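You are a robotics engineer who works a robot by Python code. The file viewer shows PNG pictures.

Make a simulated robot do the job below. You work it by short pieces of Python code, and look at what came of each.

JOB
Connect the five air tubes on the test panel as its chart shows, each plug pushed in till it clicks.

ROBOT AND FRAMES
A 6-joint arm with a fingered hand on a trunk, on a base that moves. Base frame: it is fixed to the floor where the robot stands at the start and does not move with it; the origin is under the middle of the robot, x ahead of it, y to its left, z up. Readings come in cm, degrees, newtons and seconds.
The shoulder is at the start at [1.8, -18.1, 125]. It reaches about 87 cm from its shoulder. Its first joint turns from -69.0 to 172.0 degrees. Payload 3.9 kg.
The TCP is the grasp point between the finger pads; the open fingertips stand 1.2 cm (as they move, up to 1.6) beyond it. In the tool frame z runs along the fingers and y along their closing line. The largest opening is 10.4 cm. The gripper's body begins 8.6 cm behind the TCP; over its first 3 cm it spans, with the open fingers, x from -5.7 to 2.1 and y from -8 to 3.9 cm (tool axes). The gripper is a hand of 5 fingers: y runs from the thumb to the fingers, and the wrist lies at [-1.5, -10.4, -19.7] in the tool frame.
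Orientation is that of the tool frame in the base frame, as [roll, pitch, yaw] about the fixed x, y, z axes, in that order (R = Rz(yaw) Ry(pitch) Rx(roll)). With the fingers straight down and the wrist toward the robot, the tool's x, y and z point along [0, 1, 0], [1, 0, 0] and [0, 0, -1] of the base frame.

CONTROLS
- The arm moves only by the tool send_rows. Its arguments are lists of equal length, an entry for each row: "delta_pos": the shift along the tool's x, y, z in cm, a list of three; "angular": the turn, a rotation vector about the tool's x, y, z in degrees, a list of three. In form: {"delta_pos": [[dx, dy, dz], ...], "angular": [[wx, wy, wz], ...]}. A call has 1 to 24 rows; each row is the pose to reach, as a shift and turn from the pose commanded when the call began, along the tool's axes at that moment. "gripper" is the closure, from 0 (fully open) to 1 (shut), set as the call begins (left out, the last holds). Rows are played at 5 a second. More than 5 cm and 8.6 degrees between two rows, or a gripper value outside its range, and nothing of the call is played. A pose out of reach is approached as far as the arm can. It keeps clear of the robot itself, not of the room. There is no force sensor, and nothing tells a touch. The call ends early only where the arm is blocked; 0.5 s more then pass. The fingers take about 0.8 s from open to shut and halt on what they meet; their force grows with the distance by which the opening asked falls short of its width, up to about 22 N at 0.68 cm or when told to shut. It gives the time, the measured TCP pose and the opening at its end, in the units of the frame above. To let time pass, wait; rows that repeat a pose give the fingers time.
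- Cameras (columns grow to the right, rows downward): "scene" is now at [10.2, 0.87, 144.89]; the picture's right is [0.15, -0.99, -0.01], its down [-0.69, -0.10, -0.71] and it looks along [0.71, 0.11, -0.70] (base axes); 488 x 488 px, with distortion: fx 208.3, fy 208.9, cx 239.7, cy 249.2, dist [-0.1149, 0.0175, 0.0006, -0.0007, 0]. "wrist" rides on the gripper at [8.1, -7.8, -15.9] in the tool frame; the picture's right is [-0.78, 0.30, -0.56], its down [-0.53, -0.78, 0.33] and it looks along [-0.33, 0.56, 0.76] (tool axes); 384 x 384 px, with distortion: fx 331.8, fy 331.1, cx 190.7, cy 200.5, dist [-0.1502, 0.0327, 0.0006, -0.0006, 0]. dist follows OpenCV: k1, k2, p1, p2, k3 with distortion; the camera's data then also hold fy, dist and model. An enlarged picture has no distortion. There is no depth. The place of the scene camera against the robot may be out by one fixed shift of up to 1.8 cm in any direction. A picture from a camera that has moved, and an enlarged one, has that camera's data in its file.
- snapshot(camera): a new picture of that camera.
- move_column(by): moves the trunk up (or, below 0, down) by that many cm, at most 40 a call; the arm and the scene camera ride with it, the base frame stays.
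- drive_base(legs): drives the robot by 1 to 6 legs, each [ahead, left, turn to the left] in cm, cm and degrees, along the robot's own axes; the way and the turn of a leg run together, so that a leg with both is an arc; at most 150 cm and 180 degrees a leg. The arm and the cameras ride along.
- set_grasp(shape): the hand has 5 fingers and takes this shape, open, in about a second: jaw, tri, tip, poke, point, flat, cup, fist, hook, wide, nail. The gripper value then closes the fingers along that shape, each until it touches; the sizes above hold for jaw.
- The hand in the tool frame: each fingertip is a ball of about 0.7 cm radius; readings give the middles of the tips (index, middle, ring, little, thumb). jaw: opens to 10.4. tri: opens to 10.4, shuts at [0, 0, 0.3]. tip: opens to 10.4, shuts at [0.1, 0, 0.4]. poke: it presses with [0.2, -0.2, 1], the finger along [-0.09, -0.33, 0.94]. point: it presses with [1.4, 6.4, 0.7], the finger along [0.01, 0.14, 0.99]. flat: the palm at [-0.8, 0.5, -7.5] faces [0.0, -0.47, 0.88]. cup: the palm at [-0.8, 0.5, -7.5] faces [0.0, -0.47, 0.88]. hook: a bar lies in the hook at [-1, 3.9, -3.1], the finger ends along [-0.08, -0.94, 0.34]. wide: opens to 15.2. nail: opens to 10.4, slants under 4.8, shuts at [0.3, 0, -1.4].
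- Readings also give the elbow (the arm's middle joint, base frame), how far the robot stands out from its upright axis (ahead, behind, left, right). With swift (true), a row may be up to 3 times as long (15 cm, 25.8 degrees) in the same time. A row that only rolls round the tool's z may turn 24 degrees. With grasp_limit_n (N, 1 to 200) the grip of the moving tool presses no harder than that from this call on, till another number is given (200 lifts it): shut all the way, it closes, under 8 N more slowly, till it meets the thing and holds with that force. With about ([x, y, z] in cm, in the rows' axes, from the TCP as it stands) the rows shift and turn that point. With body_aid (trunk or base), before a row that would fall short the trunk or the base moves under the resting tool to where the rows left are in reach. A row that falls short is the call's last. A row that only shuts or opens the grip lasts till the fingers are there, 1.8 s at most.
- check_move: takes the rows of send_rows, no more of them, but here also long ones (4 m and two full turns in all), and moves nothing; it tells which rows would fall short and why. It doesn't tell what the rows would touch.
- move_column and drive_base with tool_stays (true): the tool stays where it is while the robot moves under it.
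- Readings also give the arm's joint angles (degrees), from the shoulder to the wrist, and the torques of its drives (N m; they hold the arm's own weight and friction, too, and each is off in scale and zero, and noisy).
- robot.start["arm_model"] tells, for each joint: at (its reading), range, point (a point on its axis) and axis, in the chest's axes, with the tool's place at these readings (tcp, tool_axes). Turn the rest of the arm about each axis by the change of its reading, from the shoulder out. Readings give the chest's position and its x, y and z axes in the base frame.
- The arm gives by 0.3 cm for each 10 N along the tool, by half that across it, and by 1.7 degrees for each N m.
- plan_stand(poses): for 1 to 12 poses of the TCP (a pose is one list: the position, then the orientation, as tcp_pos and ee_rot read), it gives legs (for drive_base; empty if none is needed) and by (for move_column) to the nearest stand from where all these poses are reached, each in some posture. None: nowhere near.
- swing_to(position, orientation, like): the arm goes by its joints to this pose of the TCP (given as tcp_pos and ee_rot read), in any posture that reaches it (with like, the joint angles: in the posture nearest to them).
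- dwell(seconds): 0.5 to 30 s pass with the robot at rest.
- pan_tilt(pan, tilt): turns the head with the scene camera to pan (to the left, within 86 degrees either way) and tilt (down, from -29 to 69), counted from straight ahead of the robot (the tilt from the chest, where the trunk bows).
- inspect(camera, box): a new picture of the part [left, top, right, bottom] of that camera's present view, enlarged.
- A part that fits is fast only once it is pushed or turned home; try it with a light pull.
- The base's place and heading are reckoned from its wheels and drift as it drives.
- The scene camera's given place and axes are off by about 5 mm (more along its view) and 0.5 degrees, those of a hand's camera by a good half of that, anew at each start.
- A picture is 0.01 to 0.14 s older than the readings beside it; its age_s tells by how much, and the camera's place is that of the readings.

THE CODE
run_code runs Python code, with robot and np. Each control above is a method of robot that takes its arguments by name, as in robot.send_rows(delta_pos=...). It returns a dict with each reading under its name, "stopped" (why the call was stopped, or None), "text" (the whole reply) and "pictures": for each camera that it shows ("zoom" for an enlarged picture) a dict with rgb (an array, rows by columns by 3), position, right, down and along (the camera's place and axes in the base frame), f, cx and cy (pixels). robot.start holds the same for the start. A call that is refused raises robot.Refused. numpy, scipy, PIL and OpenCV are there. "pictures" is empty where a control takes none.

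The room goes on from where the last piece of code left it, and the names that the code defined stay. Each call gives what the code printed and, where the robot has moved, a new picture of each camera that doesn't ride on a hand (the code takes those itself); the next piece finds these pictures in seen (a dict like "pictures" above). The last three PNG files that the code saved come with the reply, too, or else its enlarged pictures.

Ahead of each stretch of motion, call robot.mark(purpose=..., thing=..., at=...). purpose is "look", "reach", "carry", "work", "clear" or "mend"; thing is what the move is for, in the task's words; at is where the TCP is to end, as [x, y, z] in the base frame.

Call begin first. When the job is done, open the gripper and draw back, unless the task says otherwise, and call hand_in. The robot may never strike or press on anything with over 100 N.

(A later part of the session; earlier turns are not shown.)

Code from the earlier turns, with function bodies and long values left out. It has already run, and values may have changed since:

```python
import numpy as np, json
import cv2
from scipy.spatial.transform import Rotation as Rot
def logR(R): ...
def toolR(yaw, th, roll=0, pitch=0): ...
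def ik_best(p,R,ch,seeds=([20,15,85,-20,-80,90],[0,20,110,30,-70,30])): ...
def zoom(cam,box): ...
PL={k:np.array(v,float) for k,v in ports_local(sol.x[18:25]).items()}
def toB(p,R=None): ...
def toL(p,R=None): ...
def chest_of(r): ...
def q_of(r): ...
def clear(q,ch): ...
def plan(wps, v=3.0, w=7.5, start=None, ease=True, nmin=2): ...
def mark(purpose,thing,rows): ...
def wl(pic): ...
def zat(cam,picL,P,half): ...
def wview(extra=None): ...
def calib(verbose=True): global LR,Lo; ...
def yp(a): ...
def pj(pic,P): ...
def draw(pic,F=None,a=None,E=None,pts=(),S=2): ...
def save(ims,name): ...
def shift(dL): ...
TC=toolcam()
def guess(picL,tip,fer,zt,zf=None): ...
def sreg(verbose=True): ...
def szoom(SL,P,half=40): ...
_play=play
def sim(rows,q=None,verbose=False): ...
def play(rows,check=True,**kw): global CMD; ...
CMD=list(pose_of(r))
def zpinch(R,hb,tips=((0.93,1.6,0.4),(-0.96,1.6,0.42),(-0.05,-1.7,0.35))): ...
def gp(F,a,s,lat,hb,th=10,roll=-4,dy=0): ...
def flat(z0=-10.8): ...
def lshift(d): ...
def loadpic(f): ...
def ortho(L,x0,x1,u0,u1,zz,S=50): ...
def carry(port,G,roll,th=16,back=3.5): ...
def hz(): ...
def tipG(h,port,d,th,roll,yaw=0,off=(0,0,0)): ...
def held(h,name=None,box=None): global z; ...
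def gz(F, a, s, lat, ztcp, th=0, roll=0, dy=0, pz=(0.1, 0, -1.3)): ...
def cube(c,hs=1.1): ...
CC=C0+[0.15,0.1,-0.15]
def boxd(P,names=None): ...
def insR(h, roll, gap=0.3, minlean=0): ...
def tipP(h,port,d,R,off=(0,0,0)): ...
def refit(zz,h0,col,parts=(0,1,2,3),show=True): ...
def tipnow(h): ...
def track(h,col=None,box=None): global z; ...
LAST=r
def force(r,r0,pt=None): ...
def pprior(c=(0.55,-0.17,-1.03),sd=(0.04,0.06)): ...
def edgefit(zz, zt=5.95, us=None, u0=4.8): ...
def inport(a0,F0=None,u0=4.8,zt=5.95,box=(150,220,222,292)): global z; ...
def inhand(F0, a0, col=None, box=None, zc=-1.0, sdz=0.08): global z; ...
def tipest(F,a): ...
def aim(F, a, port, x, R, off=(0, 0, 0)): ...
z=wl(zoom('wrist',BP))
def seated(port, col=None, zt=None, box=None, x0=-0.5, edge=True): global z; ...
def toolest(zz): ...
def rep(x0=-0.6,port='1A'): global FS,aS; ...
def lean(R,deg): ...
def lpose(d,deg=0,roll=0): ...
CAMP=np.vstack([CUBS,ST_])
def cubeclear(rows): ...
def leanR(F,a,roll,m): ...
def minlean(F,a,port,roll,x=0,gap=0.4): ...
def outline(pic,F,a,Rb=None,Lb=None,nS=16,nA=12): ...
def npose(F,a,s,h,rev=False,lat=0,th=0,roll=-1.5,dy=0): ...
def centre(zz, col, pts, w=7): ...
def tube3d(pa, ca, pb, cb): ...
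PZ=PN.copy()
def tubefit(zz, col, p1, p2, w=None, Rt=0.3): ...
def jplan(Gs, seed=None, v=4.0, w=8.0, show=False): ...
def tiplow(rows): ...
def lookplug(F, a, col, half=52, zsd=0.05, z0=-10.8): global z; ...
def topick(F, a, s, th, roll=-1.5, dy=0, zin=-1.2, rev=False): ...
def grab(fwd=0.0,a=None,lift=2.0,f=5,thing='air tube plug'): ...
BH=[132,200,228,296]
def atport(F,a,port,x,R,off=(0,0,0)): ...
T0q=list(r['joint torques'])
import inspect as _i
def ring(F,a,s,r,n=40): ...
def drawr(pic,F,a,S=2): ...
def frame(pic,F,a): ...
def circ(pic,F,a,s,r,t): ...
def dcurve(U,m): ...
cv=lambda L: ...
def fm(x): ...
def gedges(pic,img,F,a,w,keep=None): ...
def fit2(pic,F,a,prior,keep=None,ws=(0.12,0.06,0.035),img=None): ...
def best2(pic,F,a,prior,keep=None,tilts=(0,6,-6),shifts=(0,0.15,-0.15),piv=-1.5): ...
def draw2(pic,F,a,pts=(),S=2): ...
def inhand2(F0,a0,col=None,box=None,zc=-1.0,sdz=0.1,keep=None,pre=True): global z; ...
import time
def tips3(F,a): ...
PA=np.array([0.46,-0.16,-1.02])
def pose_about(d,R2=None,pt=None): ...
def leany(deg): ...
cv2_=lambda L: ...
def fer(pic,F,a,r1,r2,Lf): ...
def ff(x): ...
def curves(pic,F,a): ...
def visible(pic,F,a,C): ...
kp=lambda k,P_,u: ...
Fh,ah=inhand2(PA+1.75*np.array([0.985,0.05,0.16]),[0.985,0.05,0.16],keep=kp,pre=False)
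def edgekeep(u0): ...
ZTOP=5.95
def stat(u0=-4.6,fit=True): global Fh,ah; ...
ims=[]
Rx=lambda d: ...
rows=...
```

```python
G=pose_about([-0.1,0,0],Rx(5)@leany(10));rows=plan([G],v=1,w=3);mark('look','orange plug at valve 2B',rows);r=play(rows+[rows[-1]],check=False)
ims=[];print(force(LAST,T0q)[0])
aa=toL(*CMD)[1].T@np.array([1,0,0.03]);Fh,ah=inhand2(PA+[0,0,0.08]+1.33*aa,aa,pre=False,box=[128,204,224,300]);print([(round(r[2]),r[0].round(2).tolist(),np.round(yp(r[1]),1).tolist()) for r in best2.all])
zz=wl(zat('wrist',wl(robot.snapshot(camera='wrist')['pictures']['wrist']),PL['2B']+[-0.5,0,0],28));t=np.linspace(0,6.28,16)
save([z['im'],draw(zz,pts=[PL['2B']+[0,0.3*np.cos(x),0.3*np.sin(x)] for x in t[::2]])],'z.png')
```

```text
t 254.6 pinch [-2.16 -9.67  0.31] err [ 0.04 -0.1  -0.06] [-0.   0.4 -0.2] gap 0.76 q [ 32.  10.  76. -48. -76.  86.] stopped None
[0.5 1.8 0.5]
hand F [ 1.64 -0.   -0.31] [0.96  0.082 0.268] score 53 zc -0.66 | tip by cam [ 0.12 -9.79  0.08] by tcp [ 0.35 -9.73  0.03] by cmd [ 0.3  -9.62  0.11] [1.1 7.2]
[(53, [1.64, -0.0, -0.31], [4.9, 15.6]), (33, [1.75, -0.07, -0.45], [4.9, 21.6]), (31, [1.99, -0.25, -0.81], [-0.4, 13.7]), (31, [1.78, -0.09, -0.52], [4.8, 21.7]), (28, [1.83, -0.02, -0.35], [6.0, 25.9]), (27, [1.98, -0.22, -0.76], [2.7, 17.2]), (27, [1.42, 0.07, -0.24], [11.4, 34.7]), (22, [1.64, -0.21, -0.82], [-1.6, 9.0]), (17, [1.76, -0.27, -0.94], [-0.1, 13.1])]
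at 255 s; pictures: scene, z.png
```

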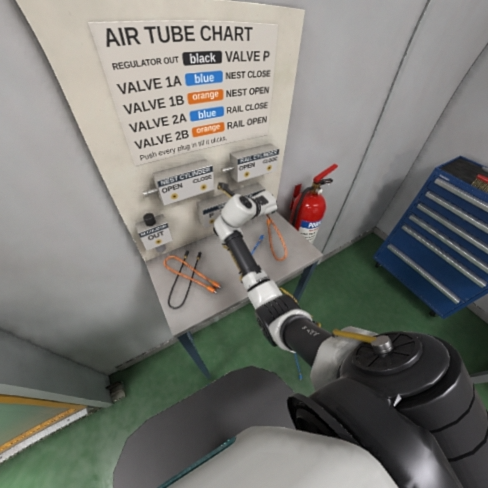

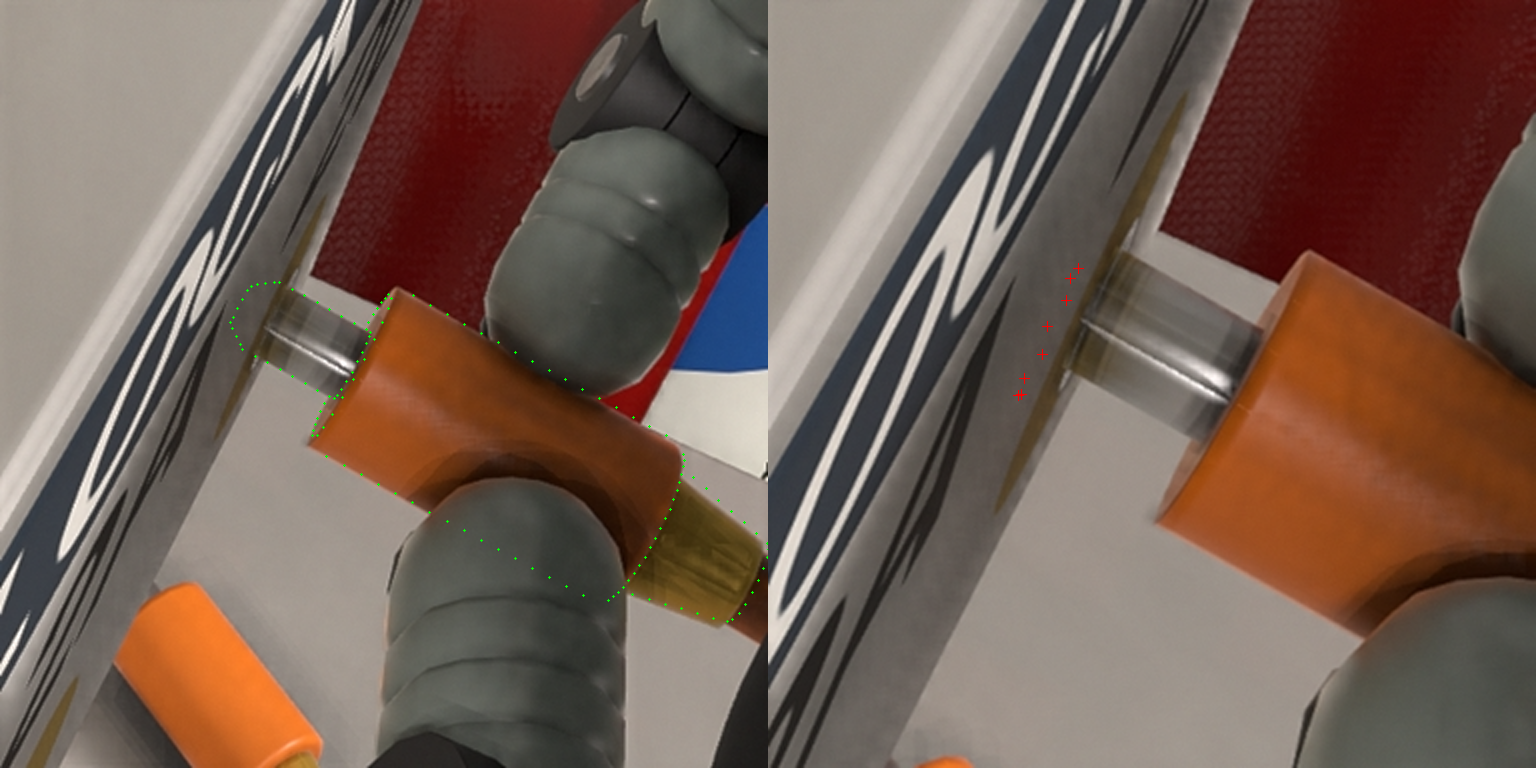

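```python
PA=np.array([0.46,-0.12,-0.7])
G1=pose_about([0.0,0.05,0.27],leany(-2));G2=(G1[0]+[0.22,0,0],G1[1]);rows=plan([G1],v=0.3,w=2)+[toB(*G2)];print(cubeclear(rows));mark('work','orange air tube plug into valve 2B',rows);r=play(rows+[rows[-1]],check=False)
def atp(port,box=None,half=28):
    # the held plug at its port, seen from the side
    global Fh,ah
    print('force',force(LAST,T0q)[0],'gap',LAST['finger_gap'])
    Fh,ah=inhand2(Fh,ah,pre=False,box=box or [128,204,224,300],zc=float(PA[2]),sdz=0.15);im=z['im']
    zz=wl(zat('wrist',wl(robot.snapshot(camera='wrist')['pictures']['wrist']),PL[port]+[-0.5,0,0],half));print('cam',zz['position'].round(2),'px/cm %.0f'%(2*zz['f']/((PL[port]-zz['position'])@zz['along'])))
    save([im,draw(zz,pts=[PL[port]+[x,0,0] for x in (0,-1,-1.5)])],'z.png')
atp('2B')
```

```text
(0.6558542912788283, 'nest')
t 255.8 pinch [-2.   -9.64  0.62] err [-0.03 -0.13 -0.04] [-0.1 -0.  -0.2] gap 0.74 q [ 33.   9.  75. -48. -77.  85.] stopped None
force [ 3.4 -0.7  0.2] gap 0.74
hand F [ 1.68 -0.08 -0.58] [0.969 0.074 0.235] score 43 zc -0.87 | tip by cam [ 0.28 -9.54  0.49] by tcp [ 0.44 -9.54  0.51] by cmd [ 0.46 -9.4   0.55] [1.7 7.3]
cam [-0.14  4.15 12.84] px/cm 241
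at 256 s; pictures: scene, z.png
```

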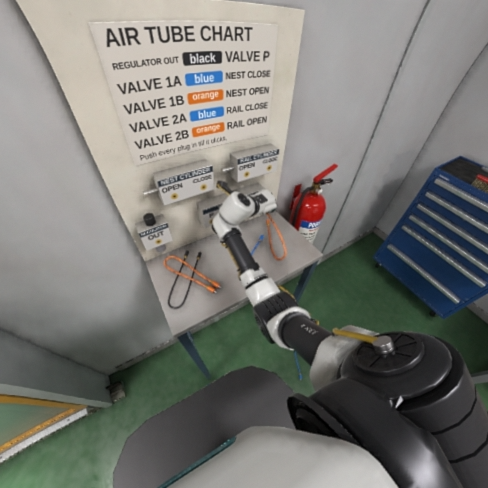

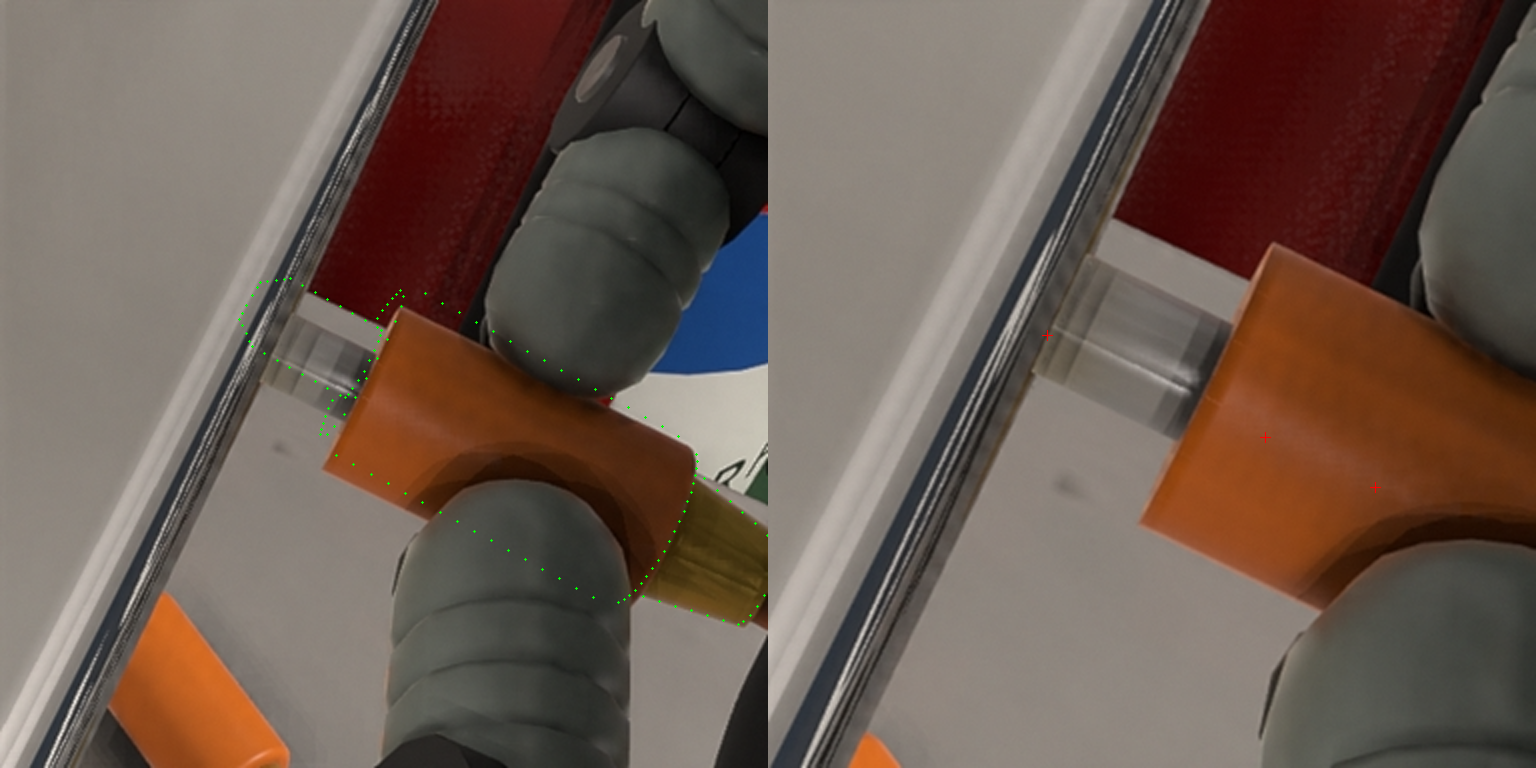

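```python
r=play([shift([0,0,0])]*2+[shift([0.22,0,0]),shift([0.45,0,0])],check=False,gripper=1.0,grasp_limit_n=18)
print(LAST['fingertips'][0],LAST['fingertips'][4])
Fh,ah=np.array([1.55,-0.03,-0.25]),toL(*CMD)[1].T@np.array([1,0,0.]);PA=np.array([0.46,-0.1,-0.6]);atp('2B')
```

```text
t 257.1 pinch [-1.9  -9.65  0.58] err [-0.38 -0.15 -0.08] [-0.2  0.1 -0.4] gap 0.51 q [ 34.   9.  74. -49. -77.  85.] stopped None
[0.57, 1.0, -1.35] [0.1, -1.23, -1.49]
force [8.  3.  0.2] gap 0.51
hand F [ 1.42  0.05 -0.19] [0.966 0.002 0.257] score 42 zc -0.43 | tip by cam [ 0.41 -9.87  0.22] by tcp [ 0.44 -9.81  0.05] by cmd [ 0.81 -9.65  0.14] [4.7 4.4]
cam [ 0.16  4.09 12.96] px/cm 240
at 257 s; pictures: scene, z.png
```

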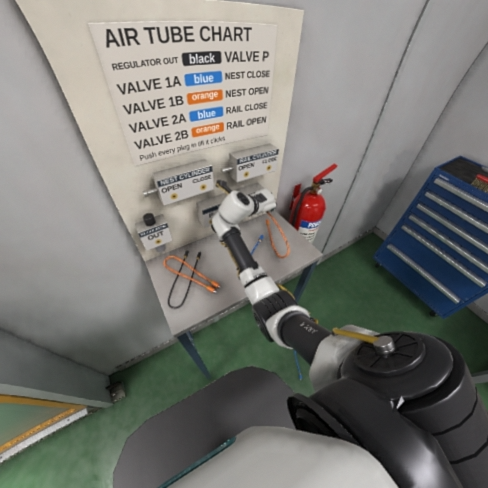

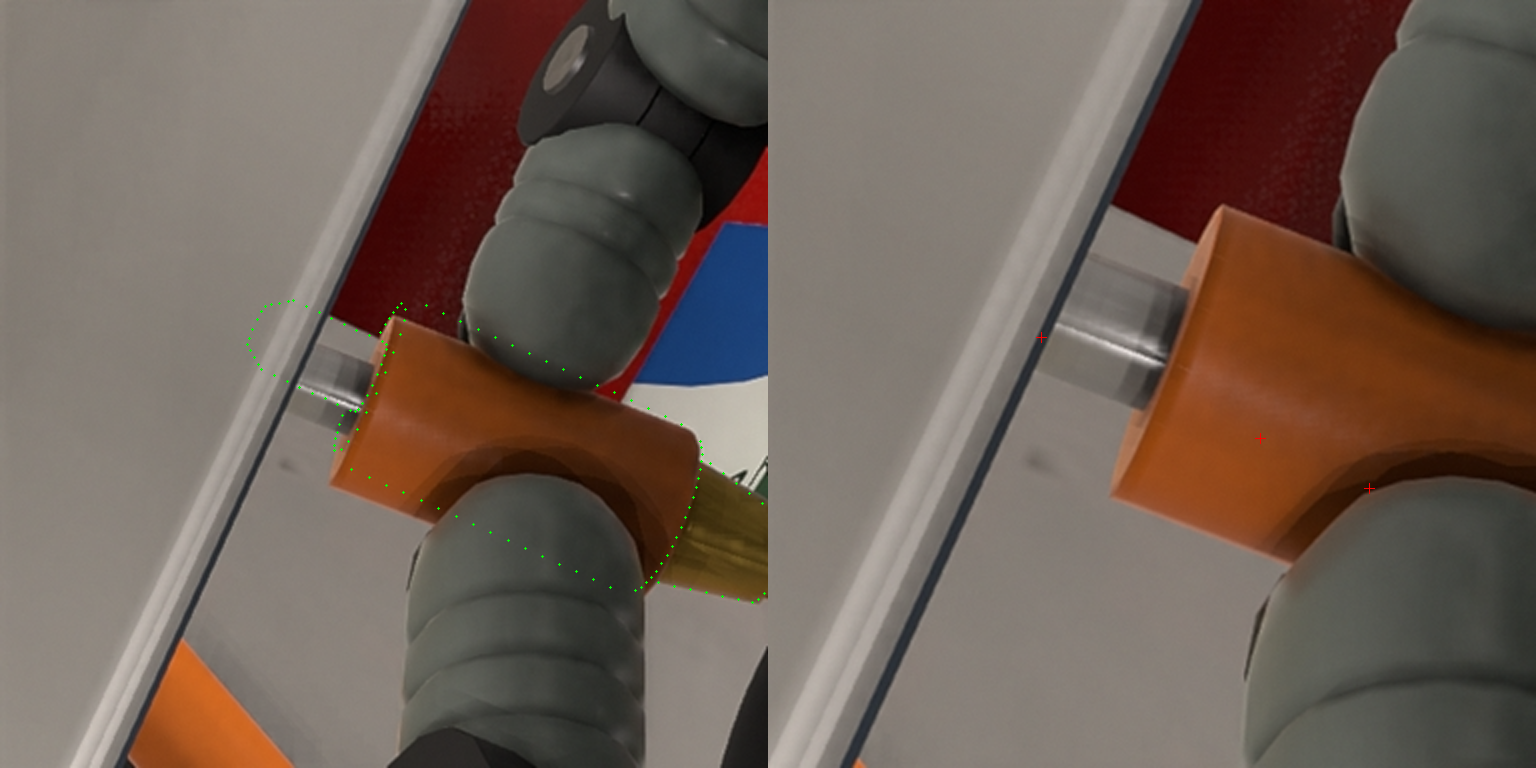

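```python
rows=[shift([0.1,0.12,0]),shift([0.4,0.22,0.0]),shift([0.7,0.28,0.0]),shift([0.7,0.28,0.0]),shift([0.7,0.28,0.0]),shift([0.3,0.15,0])];print(cubeclear(rows));r=play(rows,check=False)
print(LAST['fingertips'][0],LAST['fingertips'][4]);print('force',force(LAST,T0q)[0])
def side(port,half=40):
    zz=wl(zat('wrist',wl(robot.snapshot(camera='wrist')['pictures']['wrist']),PL[port]+[-1.2,0,0],half));print('cam',zz['position'].round(2),'px/cm %.0f'%(2*zz['f']/((PL[port]-zz['position'])@zz['along'])),'force',force(LAST,T0q)[0],'gap',LAST['finger_gap']);return zz
zz=side('2B');save([draw(zz,pts=[PL['2B']+[x,0,0] for x in (0,-1.2,-2.4,-3.26)])],'z.png')
```

```text
(0.37585429127882897, 'nest')
t 258.8 pinch [-1.27 -9.53  0.74] err [-0.04 -0.17  0.08] [-0.2 -0.  -0.3] gap 0.48 q [ 35.   9.  72. -49. -76.  85.] stopped None
[0.51, 0.99, -1.21] [0.33, -1.23, -1.55]
force [ 2.1  5.2 -1. ]
cam [ 0.68  4.13 13.04] px/cm 167 force [ 2.1  5.2 -1. ] gap 0.48
at 259 s; pictures: scene, z.png
```

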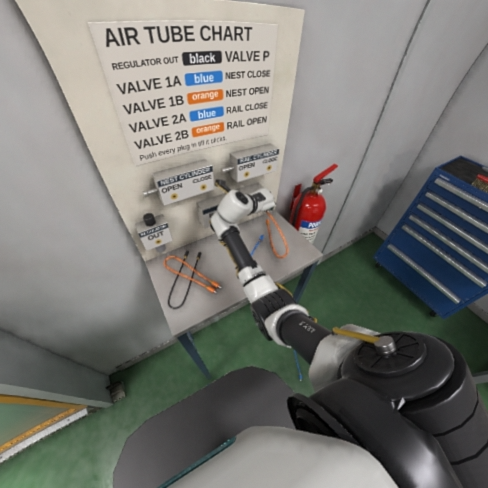

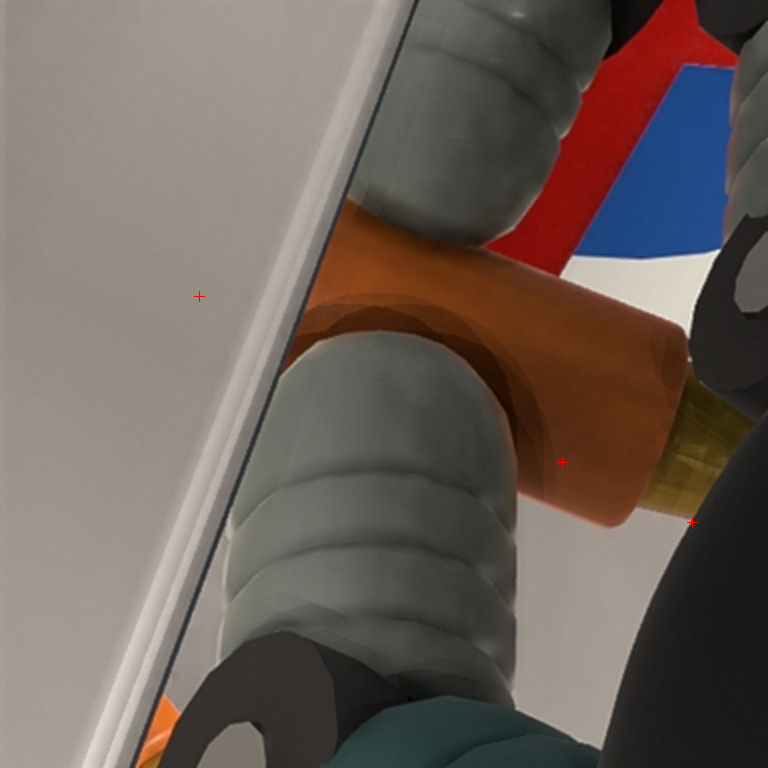

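```python
def seat2(port,x0=-0.4,zt=None,half=44,a0=None,starts=None,box=None):
    # plug in a port: local pose with the pin held to the port's mouth; the block's edge gives the camera's x
    global z
    P_=PL[port];zt=zt or P_[2]+5.95
    z=wl(zoom('wrist',box)) if box else wl(zat('wrist',wl(robot.snapshot(camera='wrist')['pictures']['wrist']),P_+[-1.6,0,0],half));dx=0;kp=None;c=z['position']
    u0=P_[1]+(c[1]-P_[1])*(zt-P_[2])/(c[2]-P_[2])
    if c[0]>0.1 and c[2]>zt+1:
        dx=edgefit(z,zt,u0=u0);z['position']=c+[dx,0,0];U=pj(z,np.array([[0,u0-3,zt],[0,u0+3,zt]]));n_=np.array([U[1,1]-U[0,1],U[0,0]-U[1,0]]);n_/=np.linalg.norm(n_);n_*=np.sign((pj(z,[-1,u0,zt])[0]-U[0])@n_);kp=lambda k,P,u:(u-U[0])@n_>5
    v=(c-P_)*[0,1,1];v/=np.linalg.norm(v);pp=np.cross([1,0,0],v)
    def pr(F,a): m=F+a*(0.12-F[0])/a[0]-P_;return np.r_[m@v/0.1,m@pp/0.15,a[1:]/0.15]
    img=cv2.GaussianBlur(z['rgb'].astype(np.float32),(0,0),0.8);R_=[]
    for x_ in (x0,x0+0.2,x0-0.2):
        for t in (0,6,-6):
            for o in (0,0.15,-0.15):
                a_=np.array([1.,0,0])*np.cos(np.radians(t))+pp*np.sin(np.radians(t));R_.append(fit2(z,P_+o*pp+x_*a_,a_,pr,kp,img=img,ws=(0.14,0.06,0.035)))
                if R_[-1][2]>62: break
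    R_.sort(key=lambda r:-r[2]);F_,a_,sc,E=R_[0];pt,Rt=toolest(z);seat2.pose=(pt,Rt);Ft,at=Rt.T@(F_-pt),Rt.T@a_;m=F_+a_*(0.12-F_[0])/a_[0]-P_;seat2.off=m*[0,1,1]
    print('seat',port,'dx %.2f'%dx,'Fx %.2f'%F_[0],'mouth off',m[1:].round(2),'yaw,pitch',np.round(yp(a_),1),'in-picture %.1f'%np.degrees(a_@pp),'score',[round(r[2]) for r in R_[:4]],'| tool F',Ft.round(2),at.round(2),'at pinch',(Ft+at*(0.46-Ft[0])/at[0]).round(2));z['im']=draw2(z,F_,a_);return F_,a_
t0=time.time();FS,aS=seat2('2B',-0.45);save([z['im']],'z.png');print(time.time()-t0)
```

```text
seat 2B dx -0.03 Fx -0.46 mouth off [-0.13  0.13] yaw,pitch [ 4.2 -2. ] in-picture -4.3 score [31, 23, 22, 21] | tool F [ 0.95 -0.11 -0.34] [ 0.93 -0.04  0.36] at pinch [ 0.46 -0.1  -0.53]
24.77300715446472
at 259 s; pictures: z.png
```

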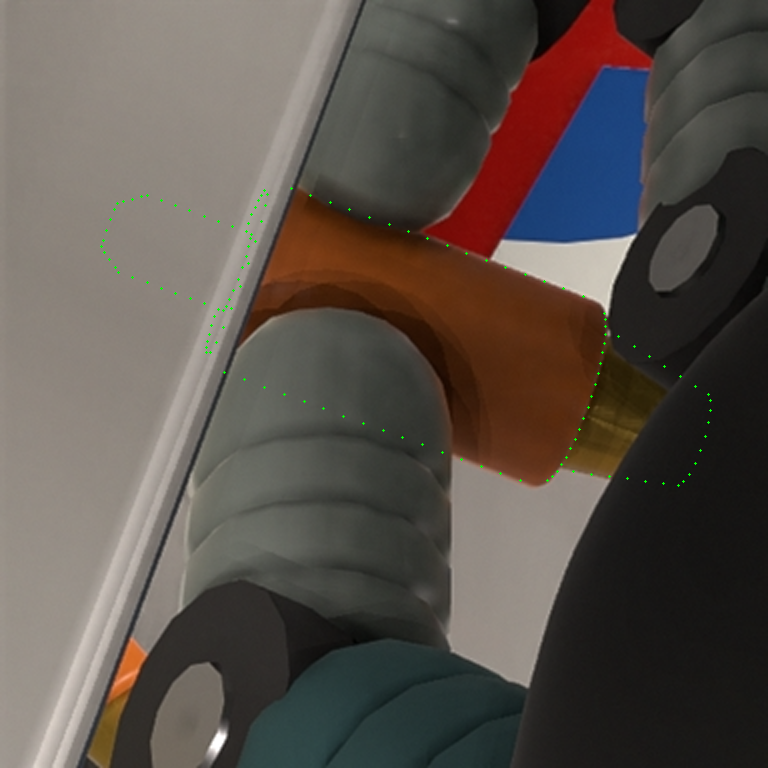

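```python
def Rins(roll,ang,yaw=0.):
    # hand rolled about the port axis and leaned back about its pinch line by ang
    return Rx(roll)@toolR(0,0,0)@Rot.from_euler('yz',[ang,yaw],degrees=True).as_matrix()
p_,R_=toL(*CMD)
for rl in (-20,-23,-26,-30,-34,-38):
    out=[]
    for ang,yw in((10,0),(12,0),(8,-3),(10,-3),(12,-3)):
        R=Rins(rl,ang,yw);pin=np.array([0.46,-0.12,-1.2]);out.append([round(boxd(PL['2B']+[x,0,0]+(CAMP-pin)@R.T)[0],2) for x in(-2.3,-1.85,-1.4)])
    print(rl,out)
print(np.degrees(logR(Rins(-23,21,-3).T@R_)),(Rins(-23,10,-3).T@[1,0,0]),(R_.T@[1,0,0]))
```

```text
-20 [[0.27, -0.14, -0.59], [0.14, 0.14, 0.03], [0.13, -0.32, -0.77], [0.44, 0.3, -0.15], [0.33, 0.33, 0.33]]
-23 [[0.31, -0.14, -0.59], [0.93, 0.48, 0.03], [0.13, -0.32, -0.77], [0.75, 0.3, -0.15], [1.03, 0.92, 0.47]]
-26 [[0.31, -0.14, -0.59], [0.84, 0.48, 0.03], [0.13, -0.32, -0.77], [0.75, 0.3, -0.15], [0.7, 0.7, 0.47]]
-30 [[0.31, -0.14, -0.59], [0.63, 0.48, 0.03], [0.13, -0.32, -0.77], [0.67, 0.3, -0.15], [0.53, 0.53, 0.47]]
-34 [[0.31, -0.14, -0.59], [0.6, 0.48, 0.03], [0.13, -0.32, -0.77], [0.75, 0.3, -0.15], [0.67, 0.67, 0.47]]
-38 [[0.23, -0.14, -0.59], [0.38, 0.38, 0.03], [-0.11, -0.32, -0.77], [0.06, 0.06, -0.15], [0.23, 0.23, 0.23]]
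[-0.159  0.181 -0.126] [0.983 0.052 0.173] [0.931 0.053 0.361]
at 259 s; pictures: none, as the robot has not moved
```

```python
PD=np.array([0.46,-0.12,-1.2])
R4=Rins(-24,12,-2);G=(PL['2B']+[-2.36,0.05,-0.1]-R4@PD,R4)
r=play([shift([0,-0.05,0])]*3,check=False,gripper=0.8)
rows=plan([G],v=0.6,w=3.5);print(len(rows),cubeclear(rows));mark('reach','orange plug at valve 2B',rows);r=play(rows+[rows[-1]],check=False)
print(LAST['fingertips'][0],LAST['fingertips'][4]);T0q=np.array(LAST['joint torques'])
FS,aS=seat2('2B',-0.46);save([z['im']],'z.png')
```

```text
t 260.4 pinch [-1.23 -9.34  0.51] err [-0.01  0.07 -0.15] [-0.1  0.1 -0.2] gap 2.06 q [ 34.   9.  72. -49. -76.  85.] stopped None
4 (0.5896907210929818, 'nest')
t 261.8 pinch [-2.53 -9.82 -0.17] err [-0.01 -0.18 -0.18] [ 0.2  0.1 -0.1] gap 2.06 q [ 37.   8.  68. -52. -83.  82.] stopped None
[0.32, 1.86, -1.27] [0.19, -1.71, -1.57]
seat 2B dx -0.15 Fx -0.37 mouth off [-0.11  0.17] yaw,pitch [2.3 4. ] in-picture 1.6 score [32, 32, 32, 31] | tool F [ 2.51  0.05 -0.92] [0.99 0.03 0.12] at pinch [ 0.46 -0.   -1.18]
at 262 s; pictures: scene, z.png
```

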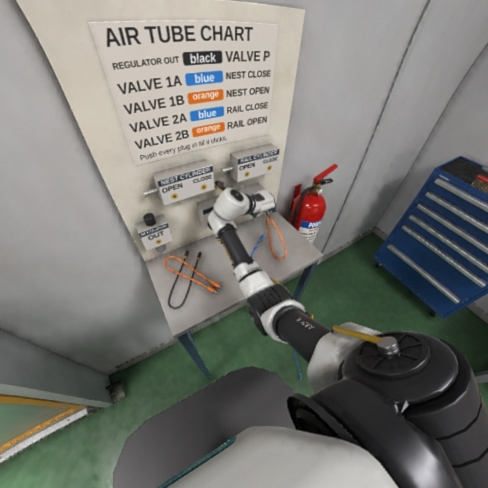

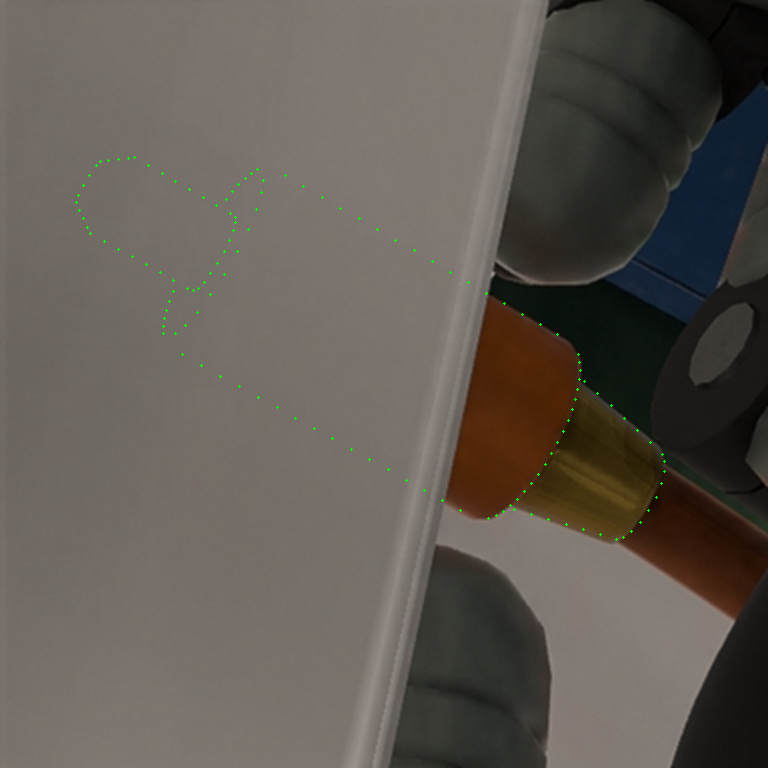

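```python
upT=-toL(*CMD)[1][:,2]
r=play([shift([0.2,0,0])]*4,check=False,gripper=1.0,grasp_limit_n=18);print(LAST['fingertips'][0],LAST['fingertips'][4],force(LAST,T0q)[0])
rows=[shift(0.16*upT*[0,1,1]+[0.1,0,0]),shift(0.16*upT*[0,1,1]+[0.45,0.05,0])];mark('work','orange air tube plug into valve 2B',rows);r=play(rows+[rows[-1]],check=False);print(force(LAST,T0q)[0])
FS,aS=seat2('2B',-0.36);save([z['im']],'z.png')
```

```text
t 263.1 pinch [-2.37 -9.9  -0.07] err [-0.04 -0.26 -0.08] [ 0.1  0.  -0.2] gap 0.82 q [ 38.   8.  67. -52. -82.  82.] stopped None
[0.62, 1.0, -1.34] [0.29, -1.16, -1.6] [ 2.5  3.5 -0.3]
t 264.1 pinch [-2.07 -9.7  -0.06] err [-0.19 -0.17 -0.21] [ 0.2  0.1 -0.4] gap 0.71 q [ 38.   8.  66. -52. -82.  83.] stopped None
[7.  4.5 1.5]
seat 2B dx -0.07 Fx -0.38 mouth off [-0.08  0.14] yaw,pitch [2.1 1.8] in-picture 0.1 score [28, 28, 27, 19] | tool F [ 2.08  0.07 -0.9 ] [0.99 0.01 0.16] at pinch [ 0.46  0.05 -1.16]
at 264 s; pictures: scene, z.png
```

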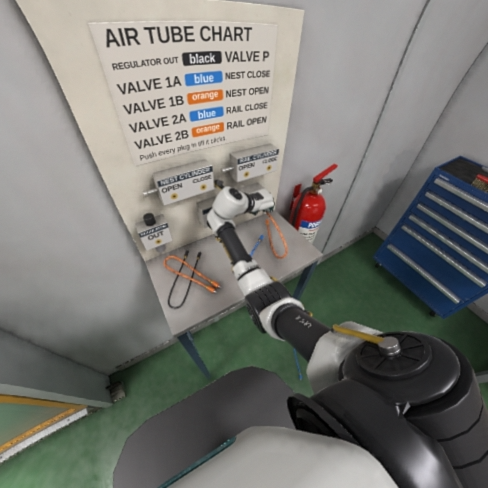

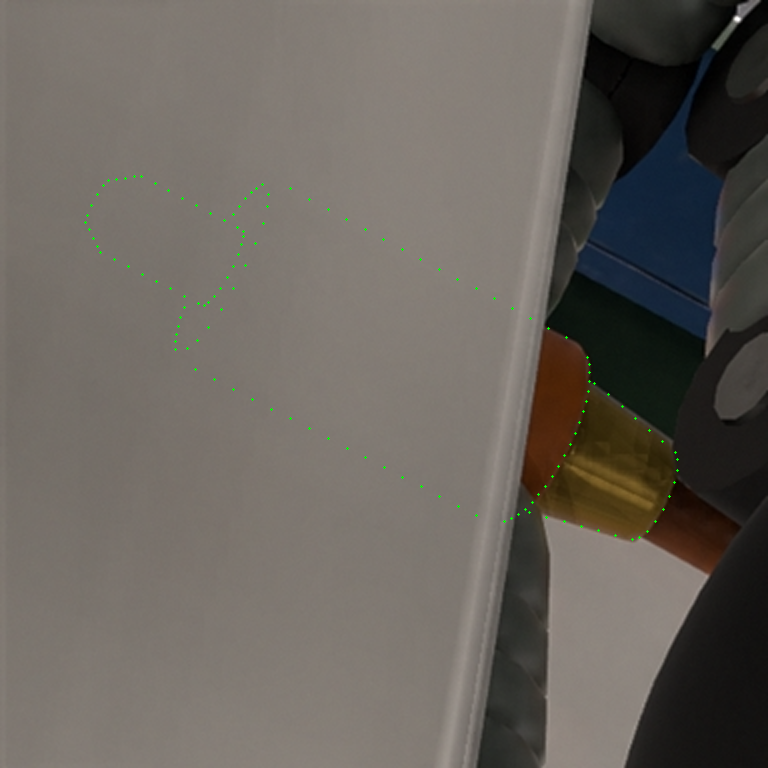

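```python
rows=[shift([0.35,0.03,0.02]),shift([0.65,0.06,0.04]),shift([0.65,0.06,0.04]),shift([0.65,0.06,0.04]),shift([0.15,0.0,0.0])];print(cubeclear(rows));r=play(rows,check=False);print(force(LAST,T0q)[0])
FS,aS=seat2('2B',-0.15);save([z['im']],'z.png')
```

```text
(-0.01768656944136371, 'panel')
t 265.7 pinch [-1.86 -9.76  0.05] err [-0.13 -0.23 -0.1 ] [ 0.2  0.  -0.1] gap 0.71 q [ 39.   8.  65. -52. -82.  83.] stopped None
[3.3 4.3 2. ]
seat 2B dx -0.09 Fx 0.02 mouth off [ 0.02 -0.01] yaw,pitch [-1.7 -4.4] in-picture -2.3 score [13, 13, 12, 12] | tool F [ 2.32 -0.11 -0.93] [0.96 0.03 0.28] at pinch [ 0.46 -0.16 -1.48]
at 266 s; pictures: scene, z.png
```

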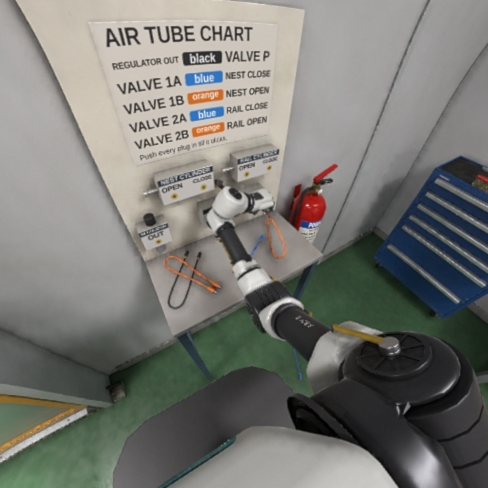

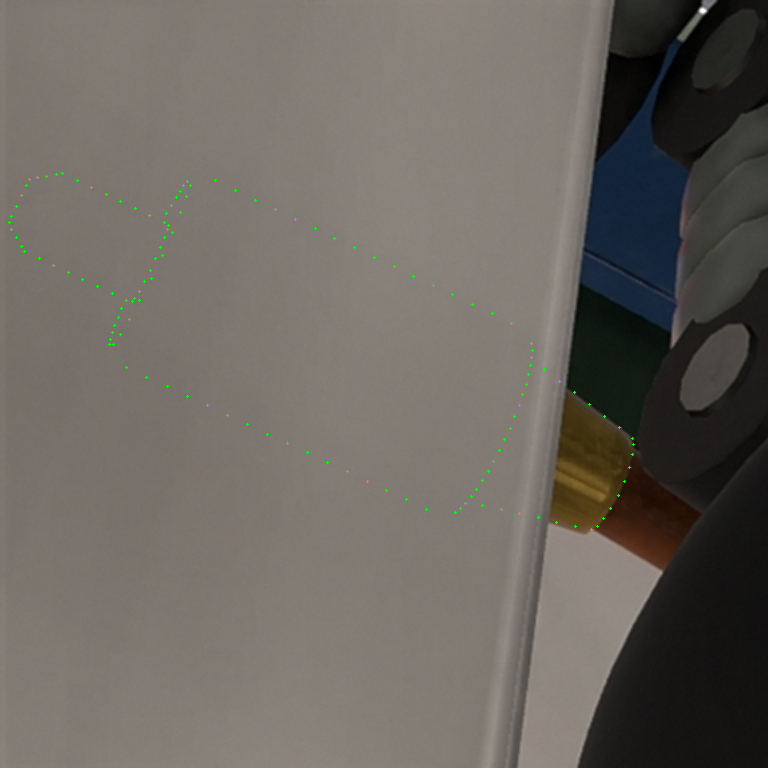

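```python
rows=[shift([-0.3,-0.05,0]),shift([-0.6,-0.08,0])];mark('work','orange plug at valve 2B, light pull',rows);r=play(rows+[rows[-1]],check=False);print(force(LAST,T0q)[0])
FS,aS=seat2('2B',-0.1);save([z['im']],'z.png')
```

```text
t 266.5 pinch [-2.02 -9.65  0.01] err [ 0.31 -0.04 -0.14] [0.2 0.1 0.1] gap 0.7 q [ 38.   8.  67. -52. -82.  82.] stopped None
[-6.2  3.2  2.5]
seat 2B dx -0.05 Fx 0.02 mouth off [ 0.05 -0.02] yaw,pitch [-3.7 -4.1] in-picture -0.7 score [16, 16, 16, 15] | tool F [ 2.51 -0.06 -0.89] [0.95 0.07 0.29] at pinch [ 0.46 -0.21 -1.52]
at 267 s; pictures: scene, z.png
```

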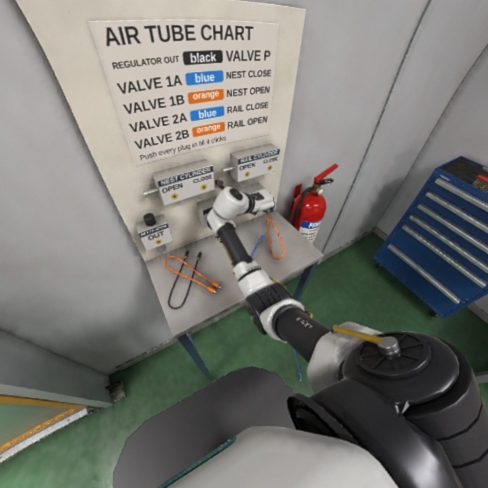

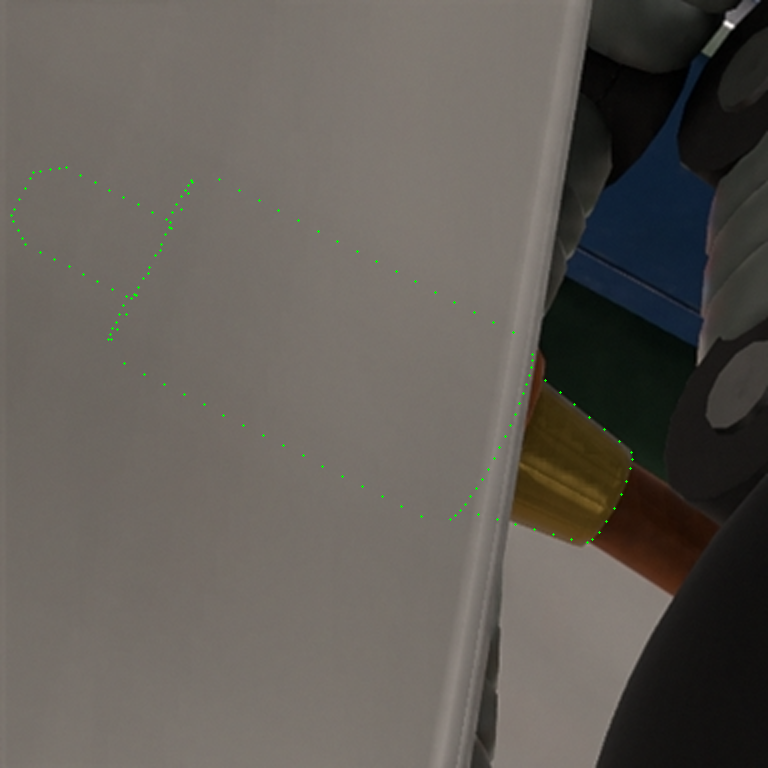

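```python
SL=sreg();sz=szoom(SL,[-10,-10,-9],50);w=wl(robot.snapshot(camera='wrist')['pictures']['wrist'])
gr=[np.array([x,u,-10.8]) for x in (-20,-15,-10,-5,0) for u in (-20,-15,-10,-5,0)]
save([draw(sz,pts=gr),draw(w,pts=gr)],'z.png')
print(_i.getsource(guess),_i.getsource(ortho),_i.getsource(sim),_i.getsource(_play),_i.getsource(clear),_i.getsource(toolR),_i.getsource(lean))
```

```text
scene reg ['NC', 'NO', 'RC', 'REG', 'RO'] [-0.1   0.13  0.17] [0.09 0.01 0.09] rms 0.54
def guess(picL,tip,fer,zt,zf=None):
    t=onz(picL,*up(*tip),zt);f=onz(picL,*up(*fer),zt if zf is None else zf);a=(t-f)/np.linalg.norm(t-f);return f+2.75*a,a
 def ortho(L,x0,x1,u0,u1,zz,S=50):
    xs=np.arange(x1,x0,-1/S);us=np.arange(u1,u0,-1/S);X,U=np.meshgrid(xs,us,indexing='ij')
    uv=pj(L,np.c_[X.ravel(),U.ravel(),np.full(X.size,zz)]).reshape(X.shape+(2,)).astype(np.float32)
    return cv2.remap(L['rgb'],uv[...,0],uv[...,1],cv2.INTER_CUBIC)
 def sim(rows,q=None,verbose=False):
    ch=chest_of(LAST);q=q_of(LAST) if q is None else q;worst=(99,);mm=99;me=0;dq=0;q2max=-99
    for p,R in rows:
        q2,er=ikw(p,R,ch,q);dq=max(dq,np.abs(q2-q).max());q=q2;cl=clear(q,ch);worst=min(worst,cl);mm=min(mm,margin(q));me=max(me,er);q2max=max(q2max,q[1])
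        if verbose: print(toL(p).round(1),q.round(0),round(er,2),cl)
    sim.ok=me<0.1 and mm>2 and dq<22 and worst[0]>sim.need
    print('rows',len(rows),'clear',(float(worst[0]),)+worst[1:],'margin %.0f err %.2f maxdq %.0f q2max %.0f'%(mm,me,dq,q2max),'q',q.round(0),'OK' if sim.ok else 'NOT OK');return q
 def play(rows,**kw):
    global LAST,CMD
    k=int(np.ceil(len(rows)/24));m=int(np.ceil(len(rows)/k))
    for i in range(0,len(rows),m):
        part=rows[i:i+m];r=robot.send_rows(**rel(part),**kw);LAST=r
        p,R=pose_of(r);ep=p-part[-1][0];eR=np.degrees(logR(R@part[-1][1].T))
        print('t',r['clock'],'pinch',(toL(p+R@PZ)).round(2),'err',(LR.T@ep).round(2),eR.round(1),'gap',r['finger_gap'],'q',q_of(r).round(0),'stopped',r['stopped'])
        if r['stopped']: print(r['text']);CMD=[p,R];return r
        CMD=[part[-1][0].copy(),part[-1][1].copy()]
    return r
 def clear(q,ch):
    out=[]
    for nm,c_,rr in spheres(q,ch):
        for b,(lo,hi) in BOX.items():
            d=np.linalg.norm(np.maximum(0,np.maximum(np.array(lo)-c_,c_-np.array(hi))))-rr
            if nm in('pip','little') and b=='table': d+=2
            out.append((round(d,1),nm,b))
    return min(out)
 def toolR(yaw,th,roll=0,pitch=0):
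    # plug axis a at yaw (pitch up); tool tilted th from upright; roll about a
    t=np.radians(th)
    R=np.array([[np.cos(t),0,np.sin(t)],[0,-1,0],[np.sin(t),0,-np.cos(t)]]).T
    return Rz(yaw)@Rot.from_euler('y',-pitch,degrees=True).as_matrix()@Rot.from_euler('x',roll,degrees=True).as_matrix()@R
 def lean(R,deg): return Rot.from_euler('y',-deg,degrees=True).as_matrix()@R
at 267 s; pictures: z.png
```

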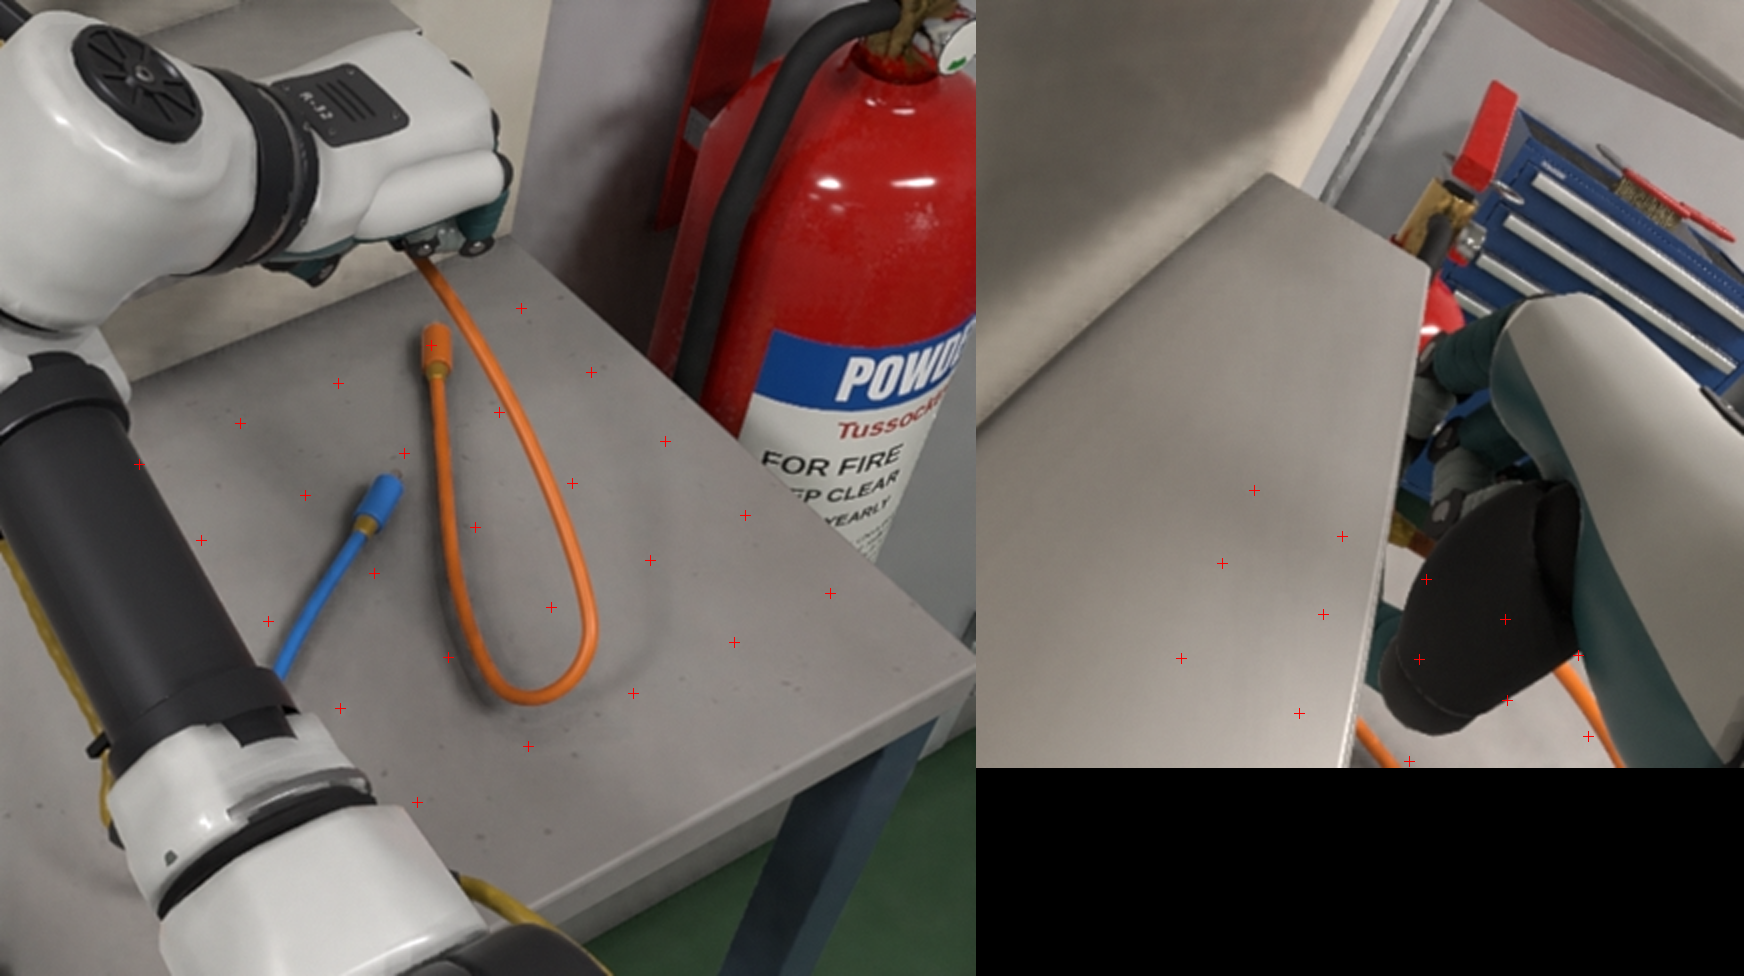

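```python
szOld=sz
r=play([shift([0.25,0.05,0])]*3,check=False,gripper=0.74)
p_,R_=toL(*CMD)
def pz(P,R): return np.array(P,float)-R@PZ,R
W=[lshift([-2.5,0,0.2]),pz([-7.8,-9.4,0.8],Rins(-22,12,-2)),pz([-11.5,-5.0,0.8],toolR(-12,10,-8))]
rows=plan(W,v=2.5,w=6);print(cubeclear(rows));mark('clear','orange plug at valve 2B',rows);r=play(rows)
pic=wview();calib();w=wl(pic);SL=sreg();sz=szoom(SL,[-10,-10,-9],50)
zz=wl(zat('wrist',w,PL['2B']+[-1.2,0,0],40));save([draw(w),draw(zz)],'w.png');save([draw(sz)],'s.png')
```

```text
t 267.8 pinch [-2.02 -9.58  0.08] err [ 0.06 -0.02 -0.07] [ 0.2  0.1 -0. ] gap 2.76 q [ 38.   8.  66. -52. -82.  82.] stopped None
(0.8324142939991093, 'nest')
rows 7 clear (-0.2, 'cam', 'nest') margin 6 err 0.02 maxdq 7 q2max 11 q [  32.    7.   88.  -43. -109.   83.] OK
t 269.8 pinch [-11.34  -5.09   0.58] err [ 0.16 -0.08 -0.22] [ 0.2 -0.1  0. ] gap 2.73 q [  32.    7.   88.  -43. -109.   82.] stopped None
ports seen []
views 12 rms 0.41 dt [-0.115 -0.377 -0.224] [0.046 0.031 0.041] dr [-0.374 -0.044 -0.099] s 0.0004 
 Lo [67.536  8.972 97.349] [0.087 0.083 0.083] [ 0.038 -0.083 -4.279] last e [0. 0. 0.] [ 0.007 -0.001 -0.   ]
scene reg ['NC', 'NO', 'RC', 'REG', 'RO'] [-0.1   0.14  0.17] [0.09 0.02 0.09] rms 0.55
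at 270 s; pictures: scene, w.png, s.png
```

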